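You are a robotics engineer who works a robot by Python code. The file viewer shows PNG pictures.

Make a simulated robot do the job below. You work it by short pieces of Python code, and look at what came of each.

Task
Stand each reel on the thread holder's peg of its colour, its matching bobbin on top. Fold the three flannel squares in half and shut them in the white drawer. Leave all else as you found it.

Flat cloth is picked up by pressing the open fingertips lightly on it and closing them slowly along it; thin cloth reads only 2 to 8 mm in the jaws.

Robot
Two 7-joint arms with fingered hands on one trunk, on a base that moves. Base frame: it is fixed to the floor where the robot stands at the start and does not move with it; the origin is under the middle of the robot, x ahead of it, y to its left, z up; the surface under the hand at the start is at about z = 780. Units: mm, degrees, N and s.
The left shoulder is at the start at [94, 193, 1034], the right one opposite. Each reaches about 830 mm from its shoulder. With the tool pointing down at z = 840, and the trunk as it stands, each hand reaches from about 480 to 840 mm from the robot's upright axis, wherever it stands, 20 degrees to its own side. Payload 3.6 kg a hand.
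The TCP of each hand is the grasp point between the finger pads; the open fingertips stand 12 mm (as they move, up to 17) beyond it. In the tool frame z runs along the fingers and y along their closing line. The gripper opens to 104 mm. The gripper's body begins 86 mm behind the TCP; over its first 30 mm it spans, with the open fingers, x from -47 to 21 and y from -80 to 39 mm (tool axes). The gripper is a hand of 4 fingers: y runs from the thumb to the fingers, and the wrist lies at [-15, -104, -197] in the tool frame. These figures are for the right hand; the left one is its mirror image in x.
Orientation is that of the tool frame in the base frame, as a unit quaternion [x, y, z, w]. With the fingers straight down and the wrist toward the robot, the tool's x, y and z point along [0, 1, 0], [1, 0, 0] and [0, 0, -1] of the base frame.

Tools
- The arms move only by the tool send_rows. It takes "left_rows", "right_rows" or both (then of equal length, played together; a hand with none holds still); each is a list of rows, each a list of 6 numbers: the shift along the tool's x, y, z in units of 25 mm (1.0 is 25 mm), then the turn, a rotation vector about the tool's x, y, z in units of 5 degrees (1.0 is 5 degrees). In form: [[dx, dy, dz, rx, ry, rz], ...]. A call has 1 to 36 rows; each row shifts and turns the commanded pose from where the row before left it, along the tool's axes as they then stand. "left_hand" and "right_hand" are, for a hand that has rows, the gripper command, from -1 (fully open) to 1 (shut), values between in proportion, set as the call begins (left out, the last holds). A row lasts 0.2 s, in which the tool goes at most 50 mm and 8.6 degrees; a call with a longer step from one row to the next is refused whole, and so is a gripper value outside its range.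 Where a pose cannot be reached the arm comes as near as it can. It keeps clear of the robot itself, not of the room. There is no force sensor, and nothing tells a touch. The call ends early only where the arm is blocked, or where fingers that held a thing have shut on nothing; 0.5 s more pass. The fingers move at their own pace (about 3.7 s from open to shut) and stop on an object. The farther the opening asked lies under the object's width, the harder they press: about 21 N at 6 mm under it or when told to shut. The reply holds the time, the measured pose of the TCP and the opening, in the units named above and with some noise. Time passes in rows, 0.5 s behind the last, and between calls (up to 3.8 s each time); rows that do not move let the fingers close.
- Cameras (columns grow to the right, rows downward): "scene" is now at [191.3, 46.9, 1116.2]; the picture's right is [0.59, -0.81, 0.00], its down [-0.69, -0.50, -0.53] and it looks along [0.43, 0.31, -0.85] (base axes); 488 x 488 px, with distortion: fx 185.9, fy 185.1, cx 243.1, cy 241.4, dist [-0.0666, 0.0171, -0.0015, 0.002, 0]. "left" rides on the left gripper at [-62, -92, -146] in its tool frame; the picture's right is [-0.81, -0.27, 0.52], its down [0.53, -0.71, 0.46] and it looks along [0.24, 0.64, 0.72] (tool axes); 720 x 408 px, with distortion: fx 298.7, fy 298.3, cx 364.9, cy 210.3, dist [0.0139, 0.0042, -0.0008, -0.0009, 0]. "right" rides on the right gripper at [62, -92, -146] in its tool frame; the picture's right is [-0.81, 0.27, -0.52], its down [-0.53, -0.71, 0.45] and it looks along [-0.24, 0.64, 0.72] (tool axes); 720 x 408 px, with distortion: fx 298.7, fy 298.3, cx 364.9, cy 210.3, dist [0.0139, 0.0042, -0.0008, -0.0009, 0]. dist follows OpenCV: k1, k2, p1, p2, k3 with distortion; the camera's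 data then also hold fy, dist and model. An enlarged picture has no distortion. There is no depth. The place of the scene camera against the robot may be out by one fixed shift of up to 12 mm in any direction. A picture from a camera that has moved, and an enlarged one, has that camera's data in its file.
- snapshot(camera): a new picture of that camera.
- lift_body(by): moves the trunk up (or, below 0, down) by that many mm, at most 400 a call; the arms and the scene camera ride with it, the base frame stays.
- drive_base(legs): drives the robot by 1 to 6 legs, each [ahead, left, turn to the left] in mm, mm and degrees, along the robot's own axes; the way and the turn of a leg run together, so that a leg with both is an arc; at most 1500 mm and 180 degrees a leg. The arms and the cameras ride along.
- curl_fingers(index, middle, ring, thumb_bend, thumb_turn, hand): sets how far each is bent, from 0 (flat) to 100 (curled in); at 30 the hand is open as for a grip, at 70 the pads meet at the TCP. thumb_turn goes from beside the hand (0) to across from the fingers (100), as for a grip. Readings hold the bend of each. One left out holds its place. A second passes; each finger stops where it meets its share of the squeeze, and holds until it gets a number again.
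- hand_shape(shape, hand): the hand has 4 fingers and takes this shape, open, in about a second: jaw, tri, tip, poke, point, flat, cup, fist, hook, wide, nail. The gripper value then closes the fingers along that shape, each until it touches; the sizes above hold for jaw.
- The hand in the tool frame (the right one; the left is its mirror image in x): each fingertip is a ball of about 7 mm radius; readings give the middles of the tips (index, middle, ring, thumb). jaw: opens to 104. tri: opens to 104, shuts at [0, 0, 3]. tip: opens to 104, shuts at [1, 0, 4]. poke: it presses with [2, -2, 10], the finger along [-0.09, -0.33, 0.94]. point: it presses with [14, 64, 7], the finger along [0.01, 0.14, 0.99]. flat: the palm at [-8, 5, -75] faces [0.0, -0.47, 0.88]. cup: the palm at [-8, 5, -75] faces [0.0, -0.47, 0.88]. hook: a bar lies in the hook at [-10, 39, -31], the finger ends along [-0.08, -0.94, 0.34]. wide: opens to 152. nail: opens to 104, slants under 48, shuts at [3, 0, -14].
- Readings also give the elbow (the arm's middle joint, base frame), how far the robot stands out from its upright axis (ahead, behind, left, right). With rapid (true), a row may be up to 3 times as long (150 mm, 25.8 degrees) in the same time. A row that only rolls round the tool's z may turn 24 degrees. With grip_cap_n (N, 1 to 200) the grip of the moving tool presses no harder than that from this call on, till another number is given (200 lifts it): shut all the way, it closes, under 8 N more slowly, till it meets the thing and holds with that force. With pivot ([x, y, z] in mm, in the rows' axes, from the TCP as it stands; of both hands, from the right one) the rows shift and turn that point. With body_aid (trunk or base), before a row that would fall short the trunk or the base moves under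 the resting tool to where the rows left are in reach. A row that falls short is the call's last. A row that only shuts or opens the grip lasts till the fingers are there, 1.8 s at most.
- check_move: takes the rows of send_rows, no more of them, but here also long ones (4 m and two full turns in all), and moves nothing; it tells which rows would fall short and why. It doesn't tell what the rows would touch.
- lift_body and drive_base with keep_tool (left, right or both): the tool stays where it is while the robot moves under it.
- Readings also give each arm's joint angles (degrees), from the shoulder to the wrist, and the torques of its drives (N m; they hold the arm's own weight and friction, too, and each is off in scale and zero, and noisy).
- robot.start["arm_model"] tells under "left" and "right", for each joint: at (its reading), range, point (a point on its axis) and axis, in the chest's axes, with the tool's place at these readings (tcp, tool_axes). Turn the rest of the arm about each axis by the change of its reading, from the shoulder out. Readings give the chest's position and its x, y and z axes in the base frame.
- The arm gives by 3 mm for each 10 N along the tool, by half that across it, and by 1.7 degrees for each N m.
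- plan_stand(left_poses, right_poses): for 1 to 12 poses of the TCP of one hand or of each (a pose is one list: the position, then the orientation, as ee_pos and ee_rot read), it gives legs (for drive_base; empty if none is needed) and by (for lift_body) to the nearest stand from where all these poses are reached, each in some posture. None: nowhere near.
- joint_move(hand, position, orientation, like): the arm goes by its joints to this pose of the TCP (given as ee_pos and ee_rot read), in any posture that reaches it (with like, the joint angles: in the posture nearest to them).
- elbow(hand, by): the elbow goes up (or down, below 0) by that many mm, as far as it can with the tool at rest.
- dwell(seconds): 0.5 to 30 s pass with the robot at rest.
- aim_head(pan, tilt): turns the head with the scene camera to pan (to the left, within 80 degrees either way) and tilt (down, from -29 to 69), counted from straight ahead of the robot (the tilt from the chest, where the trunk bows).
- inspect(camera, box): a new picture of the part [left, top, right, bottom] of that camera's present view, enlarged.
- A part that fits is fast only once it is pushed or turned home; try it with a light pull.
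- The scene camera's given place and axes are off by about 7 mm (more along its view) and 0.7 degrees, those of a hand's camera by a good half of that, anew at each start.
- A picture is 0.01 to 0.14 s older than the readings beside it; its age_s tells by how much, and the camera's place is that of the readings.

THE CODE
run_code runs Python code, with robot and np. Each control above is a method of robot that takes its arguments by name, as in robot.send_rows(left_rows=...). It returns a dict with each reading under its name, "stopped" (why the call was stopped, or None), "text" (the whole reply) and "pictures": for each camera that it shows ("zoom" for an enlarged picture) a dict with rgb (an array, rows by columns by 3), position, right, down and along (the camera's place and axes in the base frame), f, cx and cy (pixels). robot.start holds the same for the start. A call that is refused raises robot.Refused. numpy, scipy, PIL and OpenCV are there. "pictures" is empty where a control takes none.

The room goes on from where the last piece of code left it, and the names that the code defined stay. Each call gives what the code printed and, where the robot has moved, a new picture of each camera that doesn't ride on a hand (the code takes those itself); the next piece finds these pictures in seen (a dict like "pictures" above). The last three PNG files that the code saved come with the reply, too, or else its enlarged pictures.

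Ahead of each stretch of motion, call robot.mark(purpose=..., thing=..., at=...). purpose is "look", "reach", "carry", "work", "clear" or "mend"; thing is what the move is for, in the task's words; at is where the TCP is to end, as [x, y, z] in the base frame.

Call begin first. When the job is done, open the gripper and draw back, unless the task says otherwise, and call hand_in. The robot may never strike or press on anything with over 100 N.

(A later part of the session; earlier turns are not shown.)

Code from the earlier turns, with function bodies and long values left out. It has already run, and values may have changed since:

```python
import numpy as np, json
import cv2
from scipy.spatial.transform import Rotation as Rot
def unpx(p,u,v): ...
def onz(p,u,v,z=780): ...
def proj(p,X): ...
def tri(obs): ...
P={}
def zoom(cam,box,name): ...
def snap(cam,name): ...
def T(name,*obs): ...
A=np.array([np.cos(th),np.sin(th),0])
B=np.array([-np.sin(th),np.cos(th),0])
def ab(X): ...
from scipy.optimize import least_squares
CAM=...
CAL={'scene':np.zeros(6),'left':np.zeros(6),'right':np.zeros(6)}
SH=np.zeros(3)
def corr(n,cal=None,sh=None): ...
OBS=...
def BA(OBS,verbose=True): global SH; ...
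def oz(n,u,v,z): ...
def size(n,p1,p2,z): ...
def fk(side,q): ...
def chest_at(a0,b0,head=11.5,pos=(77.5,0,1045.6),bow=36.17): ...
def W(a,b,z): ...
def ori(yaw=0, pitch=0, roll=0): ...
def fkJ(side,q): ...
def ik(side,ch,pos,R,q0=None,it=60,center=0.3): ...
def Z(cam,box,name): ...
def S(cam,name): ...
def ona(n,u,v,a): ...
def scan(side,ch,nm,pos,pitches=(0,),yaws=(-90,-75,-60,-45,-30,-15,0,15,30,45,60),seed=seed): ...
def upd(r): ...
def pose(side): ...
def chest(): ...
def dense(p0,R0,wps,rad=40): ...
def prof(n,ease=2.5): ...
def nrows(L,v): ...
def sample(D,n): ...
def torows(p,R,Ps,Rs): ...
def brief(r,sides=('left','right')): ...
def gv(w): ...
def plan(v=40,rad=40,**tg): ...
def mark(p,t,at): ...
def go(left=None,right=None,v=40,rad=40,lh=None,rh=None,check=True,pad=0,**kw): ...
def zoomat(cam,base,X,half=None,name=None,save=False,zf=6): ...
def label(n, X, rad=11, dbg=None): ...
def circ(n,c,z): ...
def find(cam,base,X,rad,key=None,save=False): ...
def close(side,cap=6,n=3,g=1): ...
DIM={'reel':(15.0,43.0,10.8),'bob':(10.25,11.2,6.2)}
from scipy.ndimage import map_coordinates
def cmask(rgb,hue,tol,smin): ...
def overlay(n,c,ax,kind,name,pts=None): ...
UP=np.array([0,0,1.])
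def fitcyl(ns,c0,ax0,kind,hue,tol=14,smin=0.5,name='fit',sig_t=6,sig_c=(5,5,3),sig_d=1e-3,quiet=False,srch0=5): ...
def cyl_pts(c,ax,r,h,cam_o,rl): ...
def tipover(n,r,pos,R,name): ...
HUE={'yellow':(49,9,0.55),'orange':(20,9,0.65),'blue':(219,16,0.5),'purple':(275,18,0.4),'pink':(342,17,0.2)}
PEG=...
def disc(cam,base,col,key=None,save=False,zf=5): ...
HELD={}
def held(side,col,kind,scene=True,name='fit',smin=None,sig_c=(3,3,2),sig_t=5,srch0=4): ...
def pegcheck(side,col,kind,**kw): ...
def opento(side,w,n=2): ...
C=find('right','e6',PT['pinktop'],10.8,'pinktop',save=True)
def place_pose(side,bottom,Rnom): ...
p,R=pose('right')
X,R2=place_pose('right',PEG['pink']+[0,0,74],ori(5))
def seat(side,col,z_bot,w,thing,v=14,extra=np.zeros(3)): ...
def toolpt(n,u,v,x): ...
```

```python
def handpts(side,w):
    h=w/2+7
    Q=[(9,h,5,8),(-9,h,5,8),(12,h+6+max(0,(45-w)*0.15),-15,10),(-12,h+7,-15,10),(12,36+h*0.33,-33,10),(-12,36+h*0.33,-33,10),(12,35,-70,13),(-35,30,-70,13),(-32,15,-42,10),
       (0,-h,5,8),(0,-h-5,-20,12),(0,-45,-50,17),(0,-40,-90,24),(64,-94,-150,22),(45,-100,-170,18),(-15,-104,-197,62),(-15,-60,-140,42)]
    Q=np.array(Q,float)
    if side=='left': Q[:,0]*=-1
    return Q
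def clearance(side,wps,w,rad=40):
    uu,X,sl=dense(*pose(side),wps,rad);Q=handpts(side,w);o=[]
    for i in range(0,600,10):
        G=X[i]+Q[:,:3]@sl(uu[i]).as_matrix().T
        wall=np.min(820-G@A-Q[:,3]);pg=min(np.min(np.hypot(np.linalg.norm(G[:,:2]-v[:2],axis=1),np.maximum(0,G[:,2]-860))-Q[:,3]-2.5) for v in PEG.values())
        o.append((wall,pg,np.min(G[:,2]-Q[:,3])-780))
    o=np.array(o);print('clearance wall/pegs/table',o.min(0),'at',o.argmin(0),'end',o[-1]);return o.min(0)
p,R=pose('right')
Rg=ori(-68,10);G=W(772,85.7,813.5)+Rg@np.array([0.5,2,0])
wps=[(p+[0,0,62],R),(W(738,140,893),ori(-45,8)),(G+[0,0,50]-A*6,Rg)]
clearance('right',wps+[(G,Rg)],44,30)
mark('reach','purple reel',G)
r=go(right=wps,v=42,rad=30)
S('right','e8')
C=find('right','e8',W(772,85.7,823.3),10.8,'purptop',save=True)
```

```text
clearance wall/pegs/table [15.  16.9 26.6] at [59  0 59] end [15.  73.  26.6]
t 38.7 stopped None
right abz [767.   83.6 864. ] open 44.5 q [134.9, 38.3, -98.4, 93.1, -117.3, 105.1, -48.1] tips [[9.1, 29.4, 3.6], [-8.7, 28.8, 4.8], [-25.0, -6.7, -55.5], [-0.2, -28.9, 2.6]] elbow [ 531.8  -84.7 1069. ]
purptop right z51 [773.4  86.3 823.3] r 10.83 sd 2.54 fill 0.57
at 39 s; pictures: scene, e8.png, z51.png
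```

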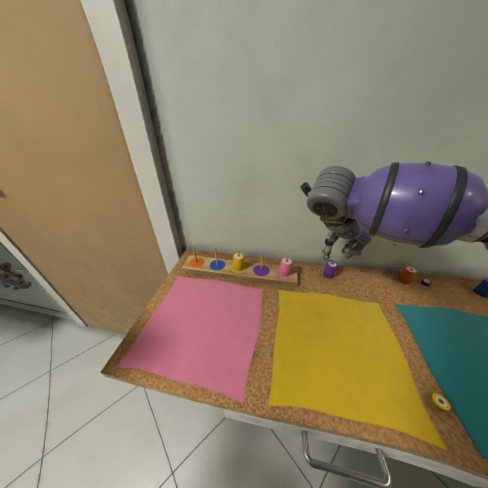

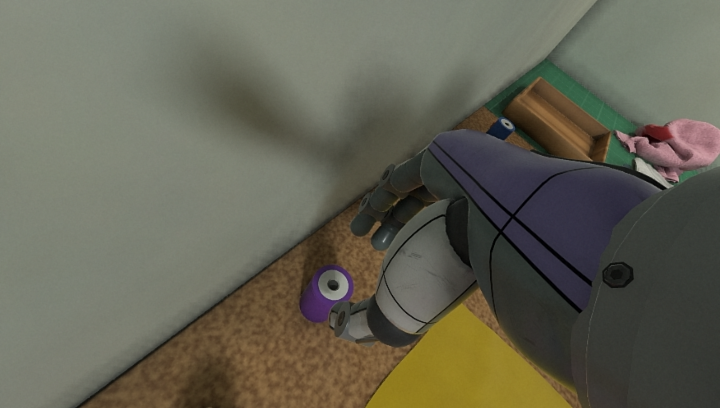

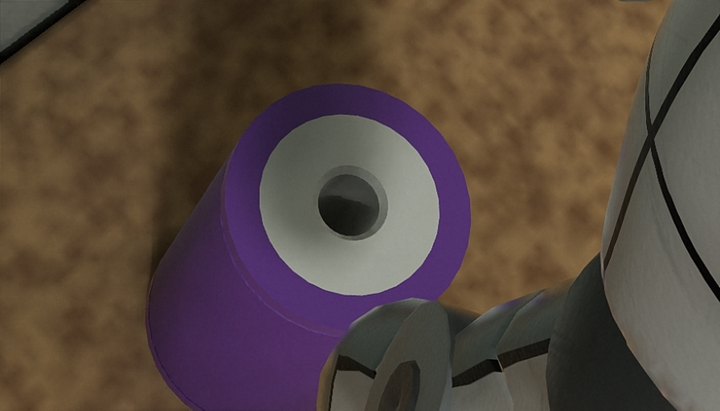

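```python
PT=BA(OBS,False)
with np.printoptions(precision=2): print(CAL,SH)
print(ab(PT['purptop']))
c,ax=fitcyl(['z51'],W(773,86,823.3),UP,'reel',*HUE['purple'],name=None,sig_t=.01,sig_c=(3,3,.5))
G=np.r_[c[:2],813.5]+Rg@np.array([0.5,2,0])
r=go(right=[(G+[0,0,22],Rg),(G,Rg)],v=25)
r=close('right',6,1)
p,R=pose('right');HELD['right']=(R.T@(c-p),R.T@UP,'reel')
held('right','purple','reel',scene=True,name='fit0')
```

```text
{'scene': array([-1.64, -9.59, -3.19,  0.4 , -0.17,  0.47]), 'left': array([ 0.01, -0.22, -0.06,  0.11,  0.2 , -0.04]), 'right': array([ 1.5 , -0.67,  1.52,  0.01, -0.01, -0.27])} [-1.23  5.3   4.82]
[773.2  85.2 823.2]
fit top [773.4  85.2 822.8] bottom [773.4  85.2 779.1] tilt(a,b) deg [0. 0.] inl 72 / 117 
t 39.9 stopped None
right abz [774.9  84.2 813.5] open 44.5 q [129.8, 37.3, -100.2, 90.8, -120.8, 100.3, -46.0] tips [[9.1, 29.4, 3.6], [-8.7, 28.8, 4.8], [-25.0, -6.7, -55.5], [-0.2, -28.9, 2.6]] elbow [ 535.9  -79.4 1044. ]
t 41.8 stopped None
right abz [774.8  84.1 813.8] open 22.0 q [129.8, 37.4, -100.2, 90.8, -120.8, 100.4, -46.0] tips [[9.4, 14.9, 4.0], [-8.8, 17.2, 4.2], [-24.6, -5.6, -60.0], [0.2, -21.7, 2.7]] elbow [ 535.9  -79.4 1044. ]
fit top [772.8  86.4 822.5] bottom [774.2  85.2 778.8] tilt(a,b) deg [-1.8  1.5] inl 75 / 118 
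in tool [ 0.5 -2.9 -8.7] [0.155, -0.036, -0.987]
at 42 s; pictures: scene, fit0.png, fit0s.png
```

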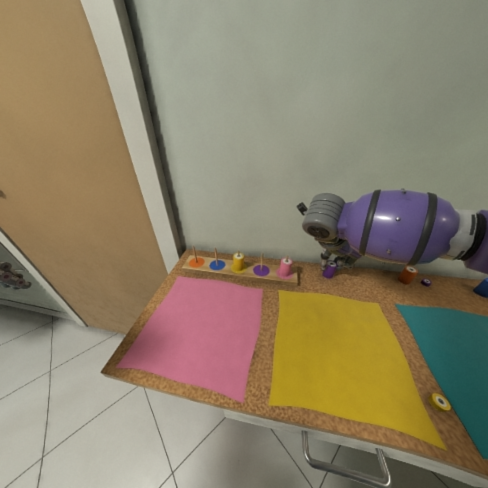

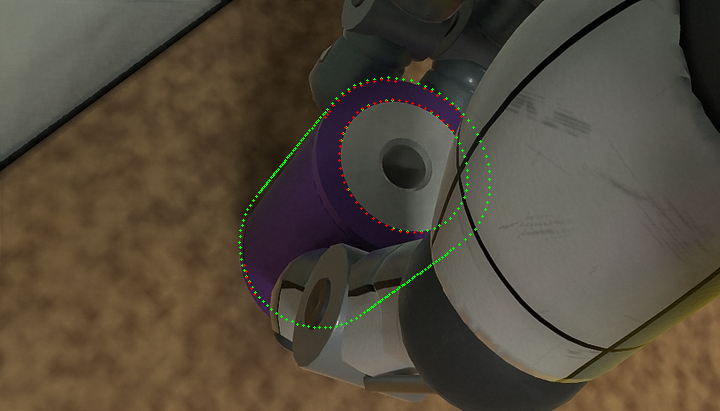

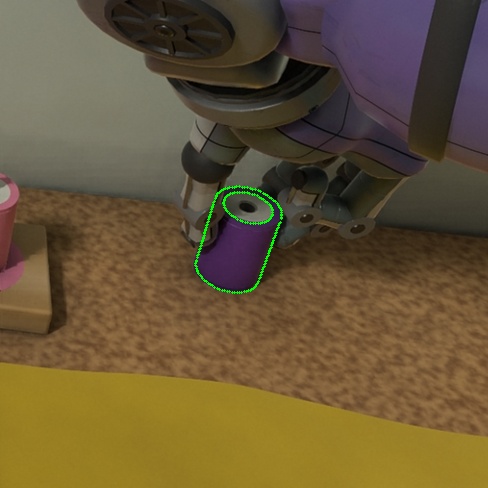

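```python
def chroma_dist(p,c,ax,kind,hue):
    im=cv2.GaussianBlur(p['rgb'].astype(np.float32),(0,0),1.3)+2;ch=im/im.sum(2,keepdims=True)
    r_,h,rl=DIM[kind];pts=proj(p,np.vstack(list(cyl_pts(c,ax,r_,h,p['position'],rl).values())))
    m=np.zeros(im.shape[:2],np.uint8);cv2.fillConvexPoly(m,cv2.convexHull(pts.astype(np.int32)),1)
    m=(m>0)&cmask(p['rgb'],hue[0],hue[1]+10,hue[2]*0.8)
    if m.sum()<30: return None
    ref=np.median(ch[m],axis=0);return np.linalg.norm(ch-ref,axis=2)
def fitcyl(ns,c0,ax0,kind,hue,tol=14,smin=0.5,name='fit',sig_t=6,sig_c=(5,5,3),sig_d=1e-3,quiet=False,srch0=5):
    D0=np.array(DIM[kind]);x=np.zeros(8)
    def mk(x):
        ax=ax0+np.r_[np.radians(x[3:5]),0];return c0+x[:3],ax/np.linalg.norm(ax)
    ps={n:corr(n) for n in ns};ms={n:chroma_dist(ps[n],c0,ax0,kind,(hue,tol,smin)) for n in ns}
    ps={n:p for n,p in ps.items() if ms[n] is not None}
    def model(x,p):
        c,ax=mk(x);r_,h,rl=D0+x[5:]
        return {k:proj(p,Q) for k,Q in cyl_pts(c,ax,r_,h,p['position'],rl).items()}
    for srch,fs in [(srch0,1.5),(3,.8),(2,.4),(1.4,.2),(1,.12)]:
        data={}
        for n,p in ps.items():
            sc=p['f']/np.linalg.norm(c0-p['position']);M=model(x,p);c,ax=mk(x);mid=proj(p,c-ax*D0[1]/2)[0];ct=proj(p,c)[0]
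            for k,uv in M.items():
                t=np.gradient(uv,axis=0);N=np.stack([t[:,1],-t[:,0]],1);N/=np.linalg.norm(N,axis=1)[:,None]+1e-9
                N*=np.sign(np.sum(N*((ct-uv) if k=='lab' else (uv-mid)),1))[:,None]
                w=max(srch*sc,2.5)+2.5;ss=np.arange(-w,w,0.5);G=uv[:,None]+N[:,None]*ss[None,:,None]
                val=map_coordinates(ms[n],[G[...,1],G[...,0]],order=1,mode='nearest')
                g=val[:,10:]-val[:,:-10];g=np.where(val[:,:-10]<0.085,g,0)
                j=g.argmax(1);ii=np.arange(len(uv));ok=(g[ii,j]>0.04)&(j>0)&(j<g.shape[1]-1)
                ok&=(uv[:,0]>2)&(uv[:,1]>2)&(uv[:,0]<ms[n].shape[1]-3)&(uv[:,1]<ms[n].shape[0]-3)
                idx=[];tg=[]
                for i in ii[ok]:
                    seg=val[i,j[i]:j[i]+11];d=np.maximum(np.diff(seg),0);s0=ss[j[i]]+0.5*np.sum(d*(np.arange(10)+.5))/d.sum()
                    idx.append(i);tg.append(uv[i]+N[i]*s0)
                if idx: data[n,k]=(np.array(idx),np.array(tg),N[idx],sc)
        def res(x):
            Ms={n:model(x,p) for n,p in ps.items()}
            e=np.concatenate([np.sum((Ms[n][k][i]-tg)*N,1)/sc/(max(fs,0.9) if CAM[n]=='scene' else fs) for (n,k),(i,tg,N,sc) in data.items()])
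            e=np.sign(e)*np.sqrt(np.log1p(e*e))*0.5
            return np.r_[e,x[:3]/sig_c,x[3:5]/sig_t,x[5:]/sig_d]
        o=least_squares(res,x,x_scale=np.r_[1,1,1,1,1,np.ones(3)*np.minimum(1,sig_d)]);x=o.x
    c,ax=mk(x);e=res(x)[:-8]
    old=DIM[kind];DIM[kind]=tuple(D0+x[5:])
    if name: overlay(ns[0],c,ax,kind,name,np.vstack([d[1] for (n,k),d in data.items() if n==ns[0]]))
    DIM[kind]=old
    if not quiet:
        print('fit top',ab(c),'bottom',ab(c-ax*D0[1]),'tilt(a,b) deg',np.degrees([ax@A,ax@B]),'inl',int((abs(e)<.6).sum()),'/',len(e), np.round(D0+x[5:],2).tolist() if np.max(sig_d)>.01 else '')
    return c,ax
fitcyl(['z43'],W(714,36.5,823.4),UP,'reel',*HUE['pink'],name=None,sig_t=.01,sig_d=1.0,sig_c=(5,5,.01))
fitcyl(['z1'],W(505.5,-347,823.4),UP,'reel',*HUE['yellow'],name=None,sig_t=.01,sig_d=1.0,sig_c=(5,5,.01))
fitcyl(['z51'],W(773,86,823.4),UP,'reel',*HUE['purple'],name=None,sig_t=.01,sig_d=1.0,sig_c=(5,5,.01))
fitcyl(['z9'],W(579,-332.3,791),UP,'bob',*HUE['pink'],name=None,sig_t=.01,sig_d=1.0,sig_c=(5,5,.01))
held('right','purple','reel',scene=True,name='fit0')
```

```text
fit top [714.6  35.9 823.4] bottom [714.6  35.9 779.7] tilt(a,b) deg [-0.  0.] inl 187 / 193 [15.04, 43.78, 10.98]
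fit top [ 506.9 -349.1  823.4] bottom [ 506.9 -349.1  779.7] tilt(a,b) deg [-0. -0.] inl 199 / 212 [14.96, 44.08, 11.01]
fit top [773.4  85.4 823.4] bottom [773.4  85.4 779.7] tilt(a,b) deg [0. 0.] inl 119 / 122 [14.97, 43.55, 10.99]
fit top [ 580.4 -333.9  791. ] bottom [ 580.4 -333.9  779.5] tilt(a,b) deg [-0.  0.] inl 160 / 160 [10.36, 11.72, 6.31]
fit top [772.6  86.9 823.5] bottom [772.   87.3 779.8] tilt(a,b) deg [ 0.8 -0.4] inl 256 / 256 
in tool [ 0.7 -3.4 -9.8] [0.184, 0.012, -0.983]
at 42 s; pictures: fit0.png, fit0s.png
```

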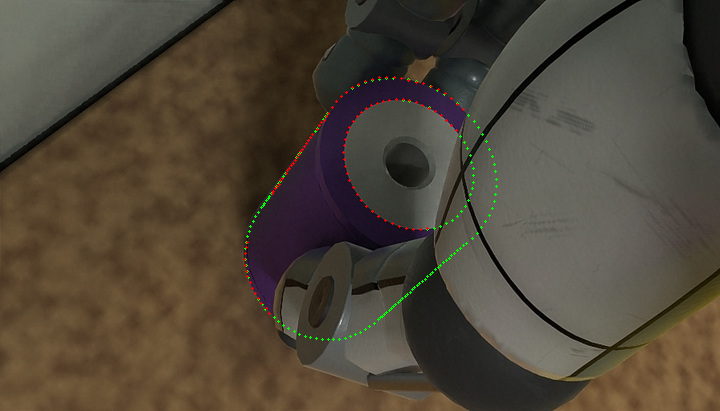

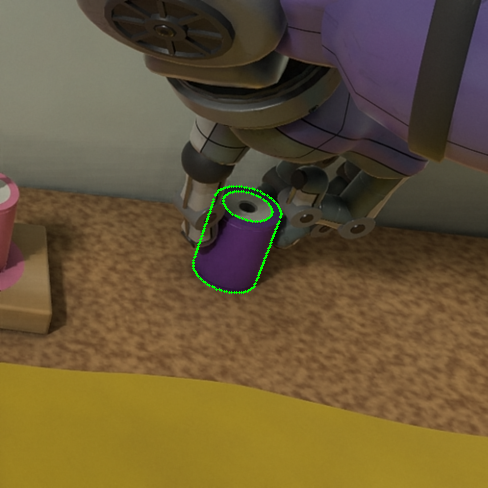

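```python
DIM['reel']=(15.0,43.8,11.0);DIM['bob']=(10.3,11.6,6.3)
for col,k in (('orange','D_orange'),('blue','D_blue'),('yellow','D_yellow'),('purple','pub'),('pink','D_pink')): PEG[col]=np.r_[PT[k][:2],795.];print(col,ab(PT[k]))
mark('carry','purple reel',PEG['purple']+[0,0,35])
p,R=pose('right')
X,R2=place_pose('right',PEG['purple']+[0,0,74],ori(-25,10))
wps=[(p+[0,0,85]-A*12,R),(X-B*70+[0,0,14],ori(-35,10)),(X,R2)]
clearance('right',wps,22)
r=go(right=wps,v=36)
b=pegcheck('right','purple','reel')
D=disc('right',b,'purple','pub')
```

```text
orange [745.7 478.1 795.5]
blue [746.6 412.8 794. ]
yellow [744.6 346.3 795.8]
purple [744.7 280.2 794.8]
pink [744.3 213.8 795.2]
clearance wall/pegs/table [13.9 30.4 19.3] at [ 0 59  0] end [ 21.7  30.4 109.7]
t 44.8 stopped None
right abz [748.9 279.2 903.1] open 21.8 q [141.6, 21.9, -99.8, 92.4, -115.1, 86.8, -69.6] tips [[9.4, 14.9, 4.0], [-8.8, 17.2, 4.2], [-23.9, -4.4, -65.5], [0.2, -21.7, 2.7]] elbow [ 547.2    0.9 1108. ]
fit top [745.7 280.1 912.6] bottom [746.9 281.4 868.9] tilt(a,b) deg [-1.5 -1.7] inl 248 / 250 
in tool [ 1.2 -3.2 -9.5] [0.15, 0.001, -0.989]
bottom - peg (a,b,z) [ 2.2  1.2 73.9]
purple right z61 [744.7 280.4 795. ] r 23.68 n 319 sd 0.08
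at 45 s; pictures: scene, fit.png, fits.png
```

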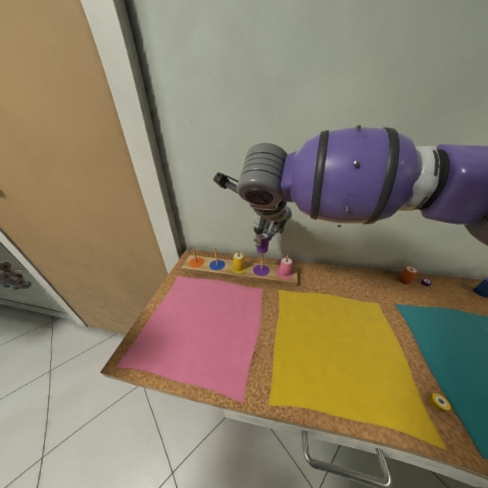

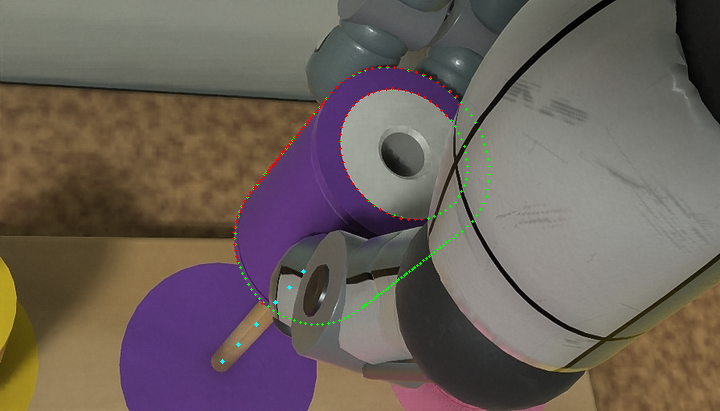

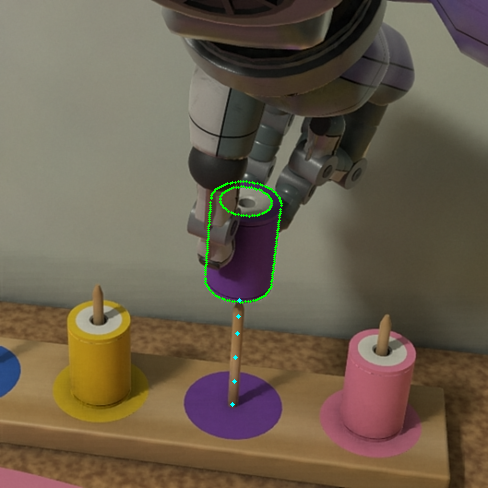

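```python
def seat(side,col,z_bot,v=14,peg=None,dry=False):
    peg=PEG[col] if peg is None else peg
    p,R=pose(side);c,ax,kind=HELD[side];bot=p+R@(c-ax*DIM[kind][1])
    X1,R1=place_pose(side,np.r_[peg[:2],bot[2]-4],R);X2=X1-[0,0,bot[2]-4-z_bot]
    wps=[(X1,R1),(X2,R1)];clearance(side,wps,25,3)
    return go(**{side:wps},v=v,rad=3)
PEG['purple']=D
r=seat('right','purple',795.5)
S('right','e9')
mark('clear','purple reel',pose('right')[0]+[0,0,60])
r=opento('right',44,1)
p,R=pose('right')
Rg=ori(-76,12);G=W(779.5,-125.5,813.5)+Rg@np.array([0,2.5,0])
wps=[(p+[0,0,62],R),(W(735,60,895),ori(-55,12)),(G+[0,0,50]-A*8,Rg)]
clearance('right',wps+[(G,Rg)],44,30)
mark('reach','orange reel',G)
r=go(right=wps,v=44,rad=30)
S('right','e10')
n=zoomat('right','e10',W(779.5,-125.5,810),zf=5)
c,ax=fitcyl([n],W(779.5,-125.5,823.4),UP,'reel',*HUE['orange'],name='fit',sig_t=.01,sig_c=(3,3,.5))
```

```text
clearance wall/pegs/table [20.7  5.9 36.7] at [ 0 34 59] end [21.   5.9 36.7]
t 46.7 stopped None
right abz [748.1 279.1 829.8] open 21.8 q [135.0, 20.6, -103.7, 91.7, -120.1, 83.6, -66.4] tips [[9.4, 14.9, 4.0], [-8.8, 17.2, 4.2], [-23.9, -4.4, -65.5], [0.2, -21.7, 2.7]] elbow [ 554.8    8.6 1072. ]
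t 48.1 stopped None
right abz [748.  279.3 830.1] open 42.8 q [135.0, 20.6, -103.7, 91.7, -120.1, 83.6, -66.4] tips [[9.3, 28.8, 4.2], [-8.6, 28.9, 4.1], [-25.4, -6.8, -56.1], [-0.4, -30.1, 3.3]] elbow [ 554.8    8.6 1072. ]
clearance wall/pegs/table [11.4 13.1 26.5] at [59  0 59] end [ 11.4 234.5  26.5]
t 51.2 stopped None
right abz [ 771.5 -127.9  864. ] open 43.0 q [140.1, 63.7, -105.1, 93.1, -121.9, 93.8, -61.9] tips [[9.3, 28.8, 4.2], [-8.6, 28.9, 4.1], [-25.4, -6.8, -56.1], [-0.4, -30.1, 3.3]] elbow [ 450.8 -196.8 1066. ]
fit top [ 782.  -127.6  823.5] bottom [ 782.  -127.6  779.7] tilt(a,b) deg [0. 0.] inl 147 / 155
at 51 s; pictures: scene, e9.png, e10.png, fit.png
```

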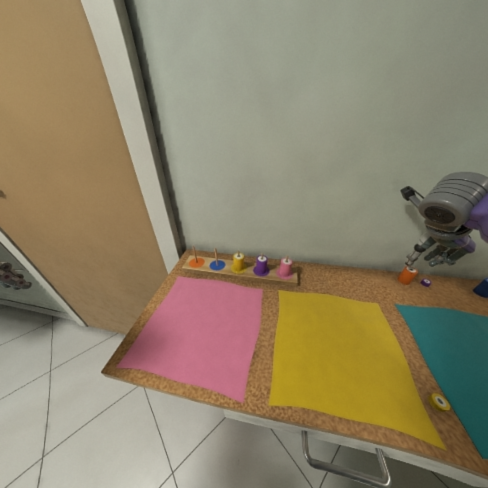

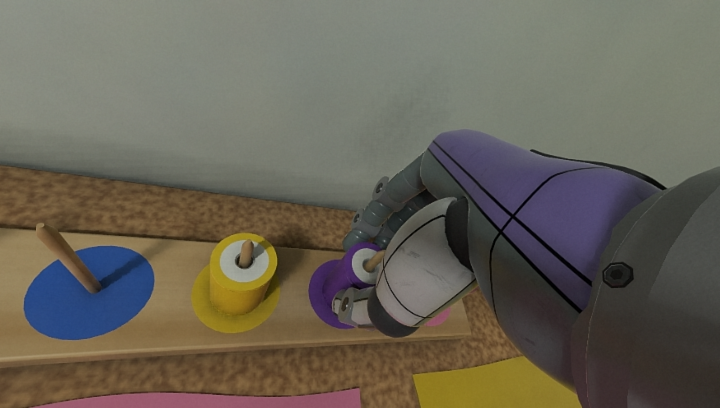

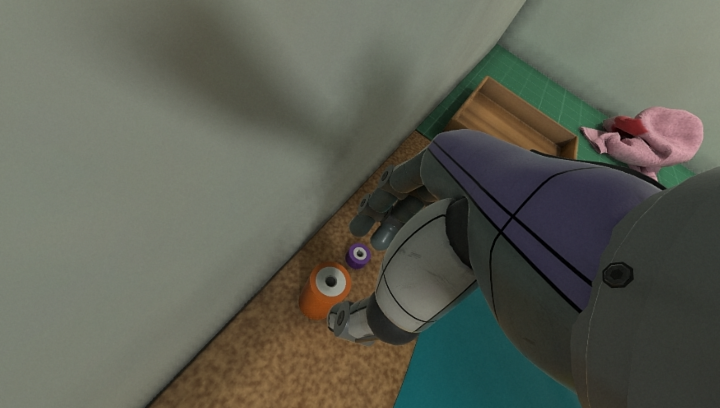

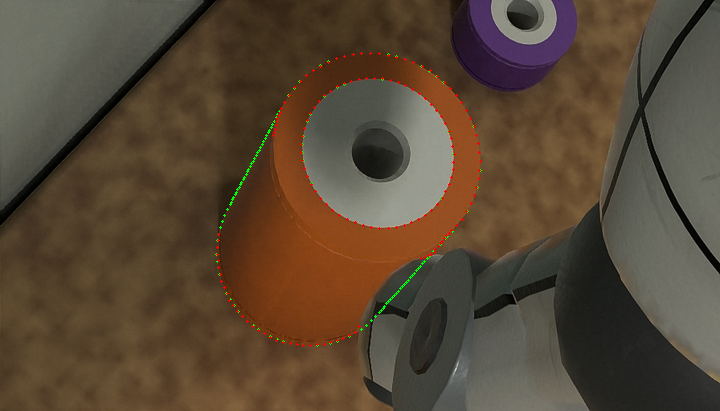

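```python
print('table back edge',ab(oz(n,216,1,780)),ab(oz(n,1,225,780)))
find('right','e10',PT['pbob'],6.2,'pbob')
Rg=ori(-77,13)
G=np.r_[c[:2],813.5]+Rg@np.array([0.5,2.5,0])
wps=[(G+[0,0,22],Rg),(G,Rg)];clearance('right',wps,43)
r=go(right=wps,v=25)
r=close('right',6,1)
p,R=pose('right');HELD['right']=(R.T@(c-p),R.T@UP,'reel')
held('right','orange','reel',scene=False,name='fit0')
```

```text
table back edge [ 821.4 -152.5  780. ] [ 821.9 -101.   780. ]
pbob right z63 [ 777.  -182.3  790.7] r 6.23 sd 0.04 fill 1.00
clearance wall/pegs/table [  8.2 231.5  19.5] at [48 59 59] end [  8.2 231.5  19.5]
t 52.4 stopped None
right abz [ 783.5 -130.1  813.8] open 43.0 q [135.7, 62.1, -108.9, 90.4, -124.3, 86.7, -56.2] tips [[9.3, 28.8, 4.2], [-8.6, 28.9, 4.1], [-25.4, -6.8, -56.1], [-0.4, -30.1, 3.3]] elbow [ 459.1 -191.4 1052. ]
t 54.1 stopped None
right abz [ 783.2 -129.9  814.2] open 20.9 q [135.7, 62.1, -108.9, 90.5, -124.3, 86.7, -56.2] tips [[9.9, 16.7, 4.7], [-9.0, 17.7, 4.8], [-25.0, -6.7, -60.3], [-0.4, -21.3, 3.3]] elbow [ 459.1 -191.4 1053. ]
fit top [ 782.4 -127.5  824.2] bottom [ 782.6 -126.8  780.4] tilt(a,b) deg [-0.3 -0.8] inl 82 / 94 
in tool [ 2.  -2.5 -9.8] [0.22, 0.013, -0.975]
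at 54 s; pictures: scene, fit0.png
```

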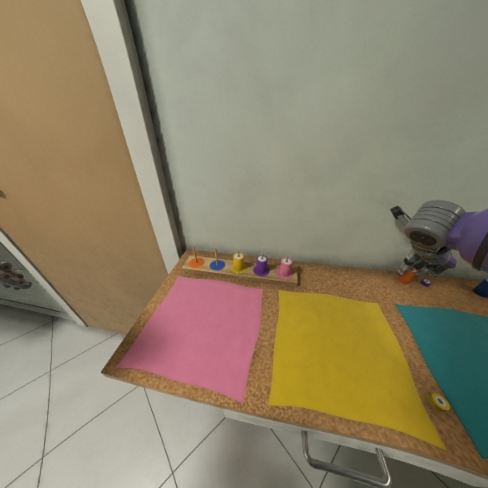

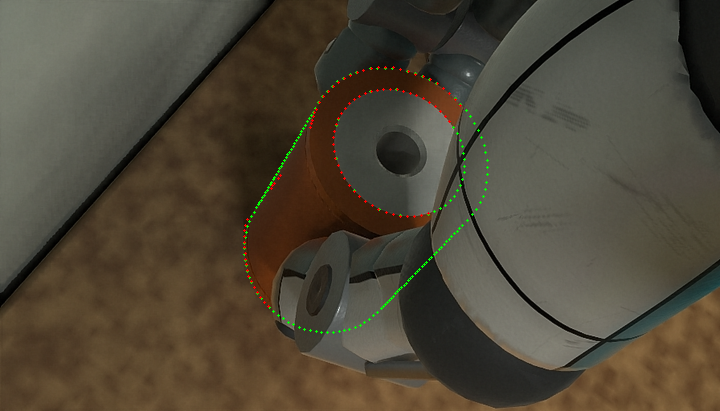

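```python
mark('carry','orange reel',PEG['orange']+[0,0,35])
HELD['right']=(HELD['right'][0],np.array([0.2,0.005,-0.98]),'reel')
p,R=pose('right')
X,R2=place_pose('right',PEG['orange']+[0,0,74],ori(12,12))
wps=[(p+[0,0,55]-A*10,R),(W(715,150,915),ori(-35,12)),(X-B*70+[0,0,12]-A*12,ori(6,12)),(X,R2)]
clearance('right',wps,22)
r=go(right=wps,v=44)
b=pegcheck('right','orange','reel')
D=disc('right',b,'orange','D_orange')
```

```text
clearance wall/pegs/table [ 8.5 34.2 19.3] at [ 0 59  0] end [ 18.9  34.2 109.9]
t 58.3 stopped None
right abz [749.1 478.9 902.5] open 20.5 q [134.8, -4.1, -92.8, 56.8, -109.8, 65.3, -111.1] tips [[8.5, 15.4, 4.1], [-8.4, 18.6, 4.3], [-24.7, -4.3, -65.8], [-0.4, -21.3, 3.3]] elbow [ 537.   141.8 1079. ]
fit top [747.7 479.8 911.9] bottom [747.6 480.  868.1] tilt(a,b) deg [ 0.1 -0.2] inl 223 / 224 
in tool [ 3.1 -1.2 -9. ] [0.193, 0.005, -0.981]
bottom - peg (a,b,z) [ 2.   1.8 73.1]
orange right z69 [745.6 478.5 795. ] r 23.83 n 321 sd 0.07
at 58 s; pictures: scene, fit.png, fits.png
```

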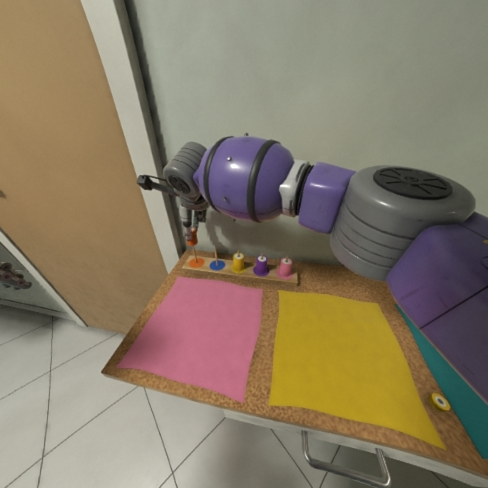

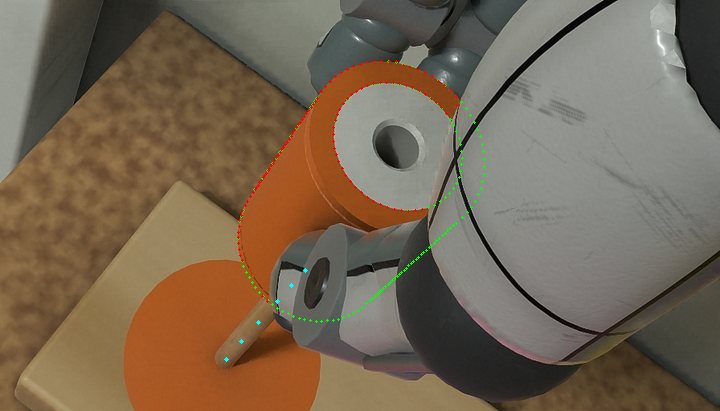

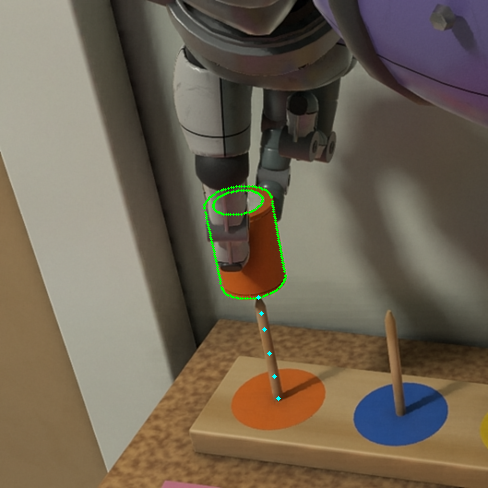

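```python
PEG['orange']=D
r=seat('right','orange',795.5)
S('right','e11')
mark('clear','orange reel',pose('right')[0]+[0,0,60])
r=opento('right',44,1)
p,R=pose('right')
Rg=ori(-62,5);G=W(763.4,-310,813.5)+Rg@np.array([0,2.5,0])
wps=[(p+[0,0,64],R),(W(705,120,905),ori(-25,10)),(G+[0,0,62]-A*12+B*60,ori(-58,5)),(G+[0,0,50]-A*4,Rg)]
clearance('right',wps+[(G,Rg)],44,30)
mark('reach','blue reel',G)
r=go(right=wps,v=46,rad=30)
S('right','e12')
n=zoomat('right','e12',W(763.4,-310,810),zf=5)
c,ax=fitcyl([n],W(763.4,-310,823.4),UP,'reel',*HUE['blue'],name='fit',sig_t=.01,sig_c=(3,3,.5))
```

```text
clearance wall/pegs/table [15.7  7.8 36.5] at [ 0 32 59] end [17.8  7.8 36.5]
t 60.2 stopped None
right abz [747.3 477.5 829.5] open 22.3 q [127.3, -3.1, -94.9, 59.4, -117.5, 61.2, -106.3] tips [[8.5, 15.4, 4.1], [-9.3, 17.2, 3.9], [-24.7, -4.3, -65.8], [-0.4, -21.3, 3.3]] elbow [ 542.3  137.6 1037. ]
t 61.6 stopped None
right abz [747.5 477.4 829.7] open 42.1 q [127.3, -3.1, -94.9, 59.4, -117.5, 61.2, -106.3] tips [[9.3, 28.8, 4.0], [-8.5, 29.3, 4.3], [-24.5, -6.8, -56.2], [0.5, -29.3, 2.6]] elbow [ 542.3  137.6 1037. ]
clearance wall/pegs/table [14.3 16.9 33.4] at [ 0  0 59] end [ 17.1 412.6  33.4]
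t 66.2 stopped None
right abz [ 760.7 -312.5  863.8] open 42.5 q [132.3, 77.2, -93.7, 73.3, -122.7, 75.4, -106.1] tips [[9.3, 28.8, 4.0], [-8.5, 29.3, 4.3], [-24.5, -6.8, -56.2], [0.5, -29.3, 2.6]] elbow [ 393.4 -238.2 1045. ]
fit top [ 763.2 -310.6  823. ] bottom [ 763.2 -310.6  779.2] tilt(a,b) deg [-0.  0.] inl 131 / 147
at 66 s; pictures: scene, e11.png, e12.png, fit.png
```

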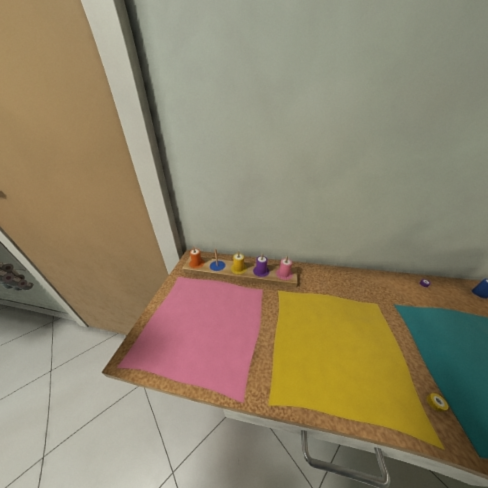

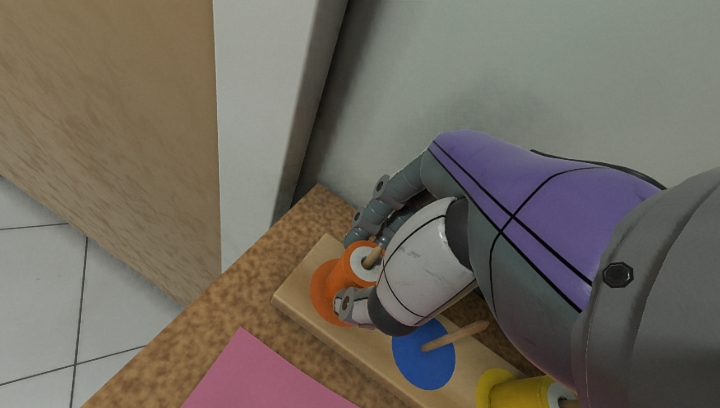

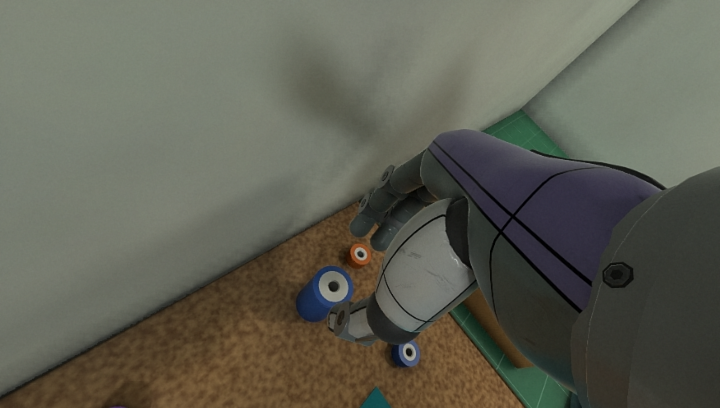

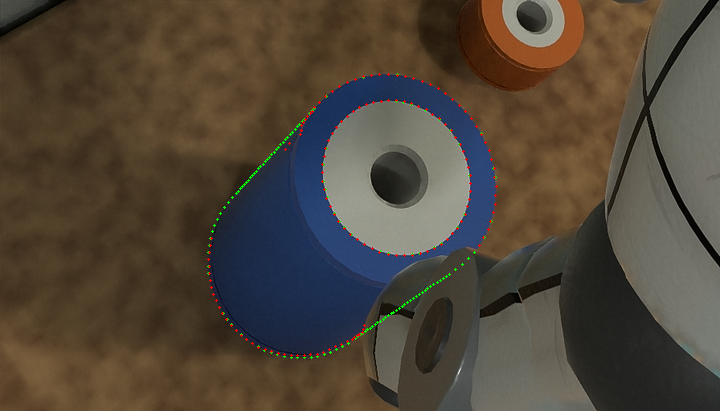

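```python
find('right','e12',np.r_[PT['obob'][:2],791.3],6.2,'obob');find('right','e12',np.r_[PT['bbob'][:2],791.3],6.2,'bbob')
G=np.r_[c[:2],813.5]+Rg@np.array([0.5,2.5,0])
wps=[(G+[0,0,22],Rg),(G,Rg)];clearance('right',wps,43)
r=go(right=wps,v=25)
r=close('right',6,1)
p,R=pose('right');HELD['right']=(R.T@(c-p),R.T@UP,'reel')
held('right','blue','reel',scene=False,name=None)
assert 15<r['right_opening']<28
mark('carry','blue reel',PEG['blue']+[0,0,35])
X,R2=place_pose('right',PEG['blue']+[0,0,74],ori(10,5))
wps=[(p+[0,0,55]-A*10,R),(W(710,80,915),ori(-28,5)),(X-B*70+[0,0,12]-A*12,ori(4,5)),(X,R2)]
clearance('right',wps,22)
r=go(right=wps,v=44)
b=pegcheck('right','blue','reel')
D=disc('right',b,'blue','D_blue')
```

```text
obob right z71 [ 771.5 -368.3  791.3] r 6.04 sd 0.05 fill 1.00
bbob right z72 [ 684.  -345.8  791.3] r 6.28 sd 0.04 fill 1.00
clearance wall/pegs/table [ 15.9 409.6  20.5] at [47 59 59] end [ 15.9 409.6  20.5]
t 67.4 stopped None
right abz [ 764.7 -312.2  813.6] open 42.5 q [133.1, 75.9, -103.9, 71.9, -121.2, 68.1, -101.5] tips [[9.3, 28.8, 4.0], [-8.5, 29.3, 4.3], [-24.5, -6.8, -56.2], [0.5, -29.3, 2.6]] elbow [ 400.1 -235.5 1039. ]
t 69.1 stopped None
right abz [ 764.6 -312.3  813.9] open 21.4 q [133.1, 76.0, -103.8, 72.0, -121.2, 68.2, -101.5] tips [[9.2, 15.7, 4.3], [-7.9, 17.8, 3.7], [-25.6, -7.0, -60.0], [-0.2, -20.1, 3.8]] elbow [ 400.1 -235.5 1039. ]
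fit top [ 763.  -309.4  825.1] bottom [ 760.8 -308.9  781.3] tilt(a,b) deg [ 2.8 -0.7] inl 93 / 115 
in tool [  0.9  -3.3 -11.2] [0.122, 0.035, -0.992]
clearance wall/pegs/table [17.7 32.9 20.2] at [ 0 59  0] end [ 18.9  32.9 110.2]
t 73.7 stopped None
right abz [749.  414.1 899.6] open 21.1 q [134.2, 6.9, -91.7, 73.2, -116.6, 71.7, -106.0] tips [[9.2, 15.7, 4.3], [-8.4, 16.2, 3.8], [-25.6, -3.8, -67.0], [-0.2, -20.1, 3.8]] elbow [ 551.8   83.7 1078. ]
fit top [746.8 414.4 909.6] bottom [747.4 415.2 865.8] tilt(a,b) deg [-0.8 -1. ] inl 233 / 234 
in tool [ 1.9 -1.8 -9.9] [0.103, 0.014, -0.995]
bottom - peg (a,b,z) [ 0.8  2.4 70.8]
blue right z78 [745.3 412.3 795. ] r 23.68 n 354 sd 0.08
at 74 s; pictures: scene, fit.png, fits.png
```

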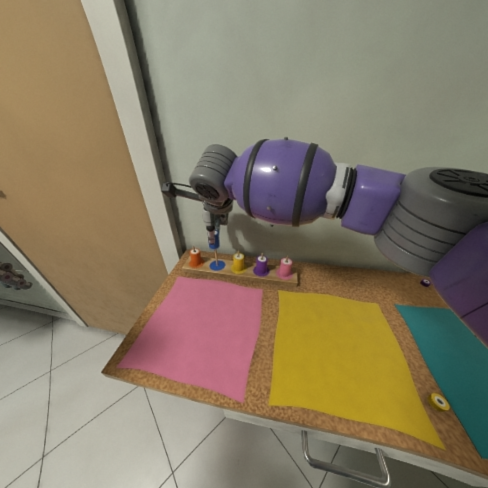

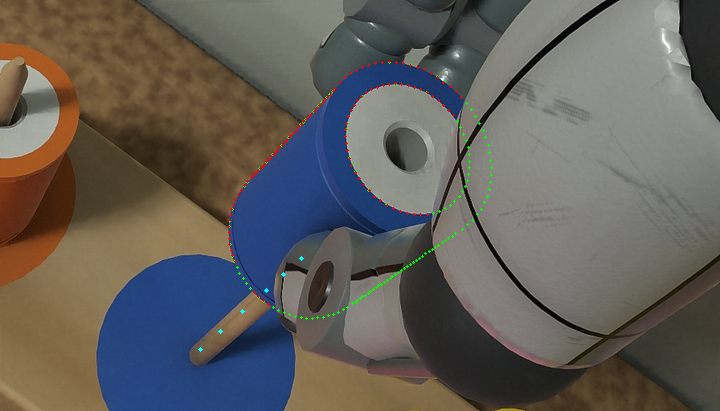

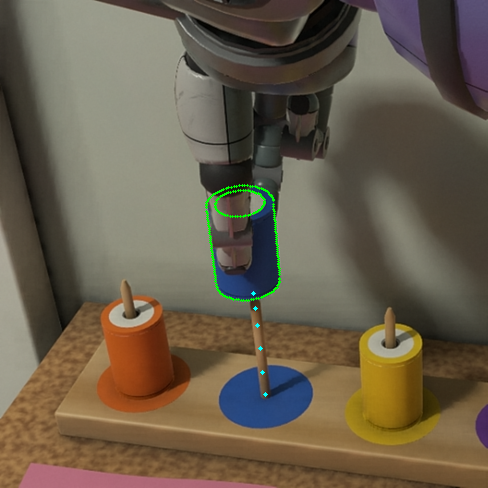

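```python
def seat(side,col,z_bot,v=14,peg=None,first=2):
    peg=PEG[col] if peg is None else peg
    p,R=pose(side);c,ax,kind=HELD[side];bot=p+R@(c-ax*DIM[kind][1])
    X1,R1=place_pose(side,np.r_[peg[:2],bot[2]-first],R);X2=X1-[0,0,bot[2]-first-z_bot]
    wps=[(X1,R1),(X2,R1)];clearance(side,wps,25,2)
    return go(**{side:wps},v=v,rad=2)
PEG['blue']=D
r=seat('right','blue',795.5)
mark('clear','blue reel',pose('right')[0]+[0,0,60])
r=opento('right',42,1)
p,R=pose('right')
Rg=ori(-45,0);Kb=W(580,-333,791.4);G=np.r_[Kb[:2],794.5]+Rg@np.array([0,2,0])
wps=[(p+[0,0,62],R),(W(665,60,895),ori(-22,3)),(G+[0,0,50]+B*40,ori(-43,0)),(G+[0,0,32],Rg)]
clearance('right',wps+[(G,Rg)],42,30)
mark('reach','pink bobbin',G)
r=go(right=wps,v=46,rad=30)
S('right','e13')
n=zoomat('right','e13',Kb,zf=6)
c,ax=fitcyl([n],Kb,UP,'bob',*HUE['pink'],name='fit',sig_t=.01,sig_c=(3,3,1))
```

```text
clearance wall/pegs/table [17.5  7.  36.7] at [ 0 32 59] end [18.5  7.  36.7]
t 75.6 stopped None
right abz [747.3 411.9 830. ] open 21.1 q [128.2, 7.1, -95.6, 74.0, -121.7, 67.6, -102.3] tips [[9.2, 15.7, 4.3], [-8.4, 16.2, 3.8], [-25.6, -3.8, -67.0], [-0.2, -20.1, 3.8]] elbow [ 554.9   84.1 1043. ]
t 77.1 stopped None
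right abz [747.3 411.8 830.2] open 40.1 q [128.3, 7.1, -95.6, 74.1, -121.7, 67.6, -102.3] tips [[9.5, 27.5, 4.2], [-8.5, 28.0, 4.2], [-24.9, -7.3, -56.0], [0.3, -30.3, 3.1]] elbow [ 554.7   83.1 1044. ]
clearance wall/pegs/table [16.  15.6 14.5] at [ 0  0 59] end [188.1 459.2  14.5]
t 81.8 stopped None
right abz [ 582.9 -334.8  828.9] open 39.8 q [139.4, 112.6, -99.8, 108.1, -123.6, 71.4, -125.1] tips [[9.5, 27.5, 4.2], [-8.5, 28.0, 4.2], [-24.9, -7.3, -56.0], [0.0, -29.2, 3.4]] elbow [ 210.7 -273.5 1009. ]
fit top [ 580.3 -333.6  791.7] bottom [ 580.3 -333.6  780.1] tilt(a,b) deg [ 0. -0.] inl 140 / 146
at 82 s; pictures: scene, e13.png, fit.png
```

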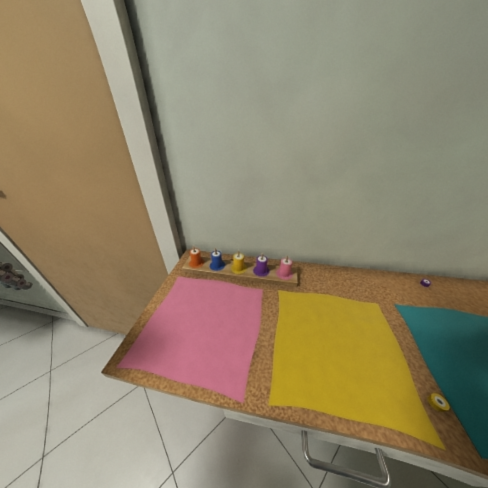

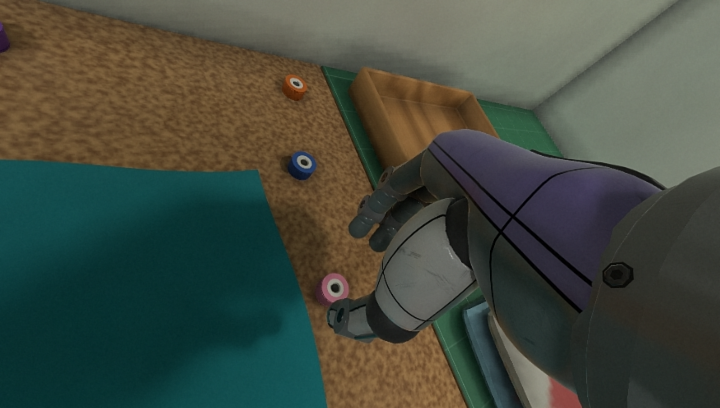

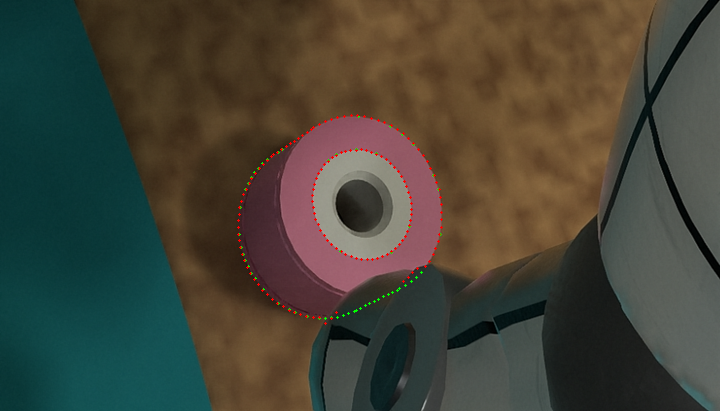

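```python
G=np.r_[c[:2],792.2]+Rg@np.array([0.3,1.5,0])
r=go(right=[(G+[0,0,16],Rg),(G,Rg)],v=16,rh=gv(33))
S('right','e14');n=zoomat('right','e14',Kb,zf=5,save=True)
r=close('right',5,1)
p,R=pose('right');HELD['right']=(R.T@(c-p),R.T@UP,'bob')
held('right','pink','bob',scene=False,name='fit0',sig_t=3)
```

```text
t 82.9 stopped None
right abz [ 581.7 -334.7  792.5] open 33.8 q [138.3, 113.1, -105.5, 108.0, -126.8, 65.3, -121.4] tips [[9.5, 24.7, 4.3], [-9.3, 23.3, 3.2], [-24.7, -7.8, -55.0], [0.1, -23.6, 3.1]] elbow [ 207.8 -272.9 1006. ]
t 84.6 stopped None
right abz [ 581.3 -334.7  792.4] open 13.0 q [138.3, 113.2, -105.5, 108.1, -126.9, 65.2, -121.4] tips [[8.6, 12.4, 3.7], [-8.2, 11.8, 4.1], [-25.0, -6.8, -60.0], [-0.2, -16.6, 2.2]] elbow [ 206.8 -272.7 1006. ]
fit top [ 579.7 -332.   791.7] bottom [ 579.6 -331.9  780.1] tilt(a,b) deg [ 0.6 -0.8] inl 113 / 125 
in tool [ 0.7 -3.1  0.7] [-0.001, 0.021, -1.0]
at 85 s; pictures: scene, e14.png, z80.png, fit0.png
```

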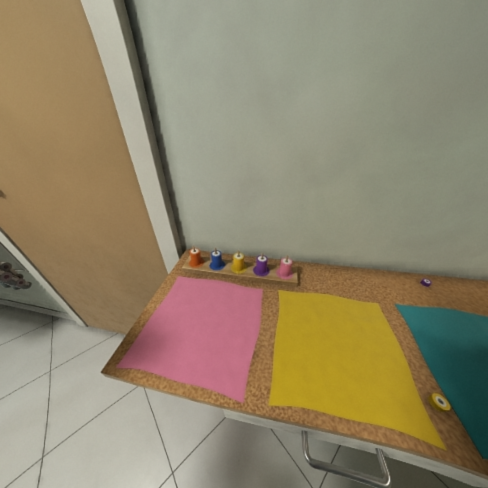

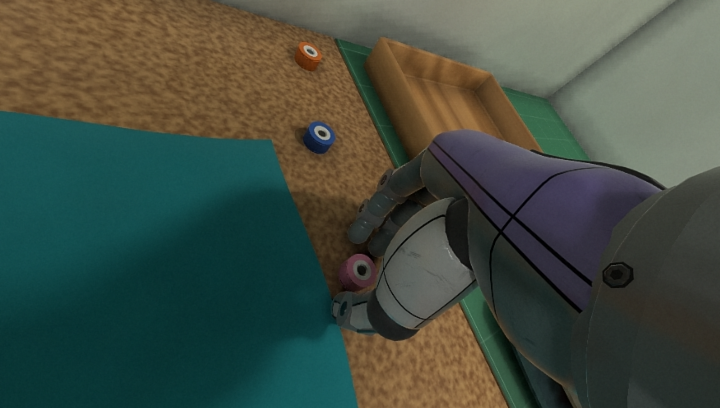

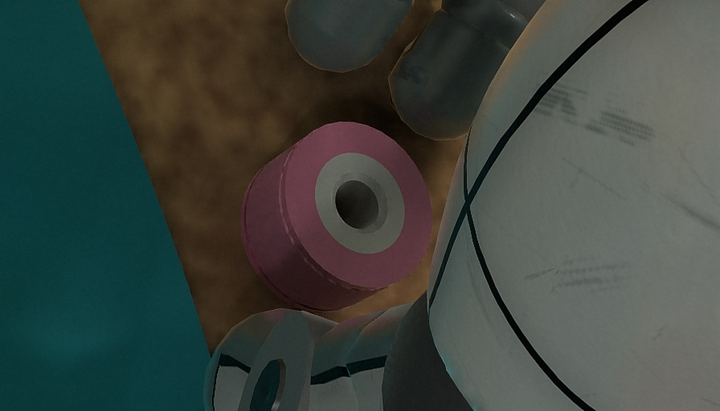

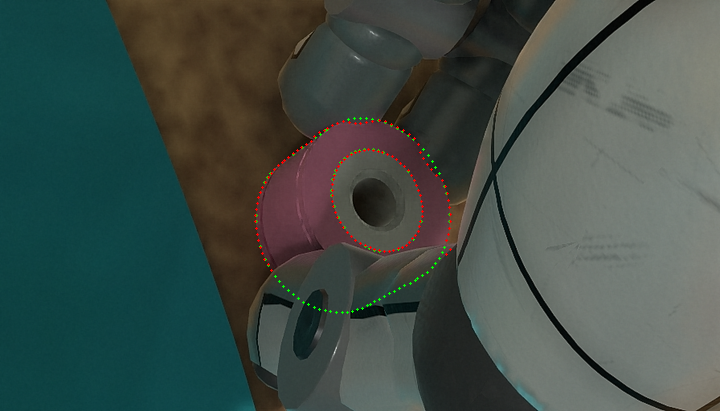

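```python
mark('carry','pink bobbin',PEG['pink']+[0,0,56])
p,R=pose('right')
X,R2=place_pose('right',PEG['pink']+[0,0,72],ori(-5,0))
wps=[(p+[0,0,45],R),(X-B*90+[0,0,12]-A*30,ori(-12,0)),(X,R2)]
clearance('right',wps,14)
r=go(right=wps,v=44)
b=pegcheck('right','pink','bob',sig_t=3)
D=disc('right',b,'pink',None,save=True)
```

```text
clearance wall/pegs/table [24.6 11.4 -0.7] at [59 59  0] end [24.6 11.4 87.2]
t 88.6 stopped None
right abz [748.5 212.4 877.2] open 13.3 q [137.2, 34.1, -97.5, 99.9, -119.3, 82.0, -95.8] tips [[8.1, 10.5, 3.4], [-9.1, 12.4, 3.9], [-25.0, -6.2, -63.4], [-0.2, -16.6, 2.2]] elbow [ 538.1  -63.6 1082. ]
fit top [746.2 213.9 876.8] bottom [746.2 213.7 865.2] tilt(a,b) deg [-0.   0.7] inl 123 / 133 
in tool [ 1.2 -2.4  0.4] [0.01, 0.019, -1.0]
bottom - peg (a,b,z) [ 1.9 -0.1 70.2]
pink right z86 [744.  214.4 795. ] r 23.81 n 335 sd 0.09
at 89 s; pictures: scene, fit.png, fits.png, z86.png
```

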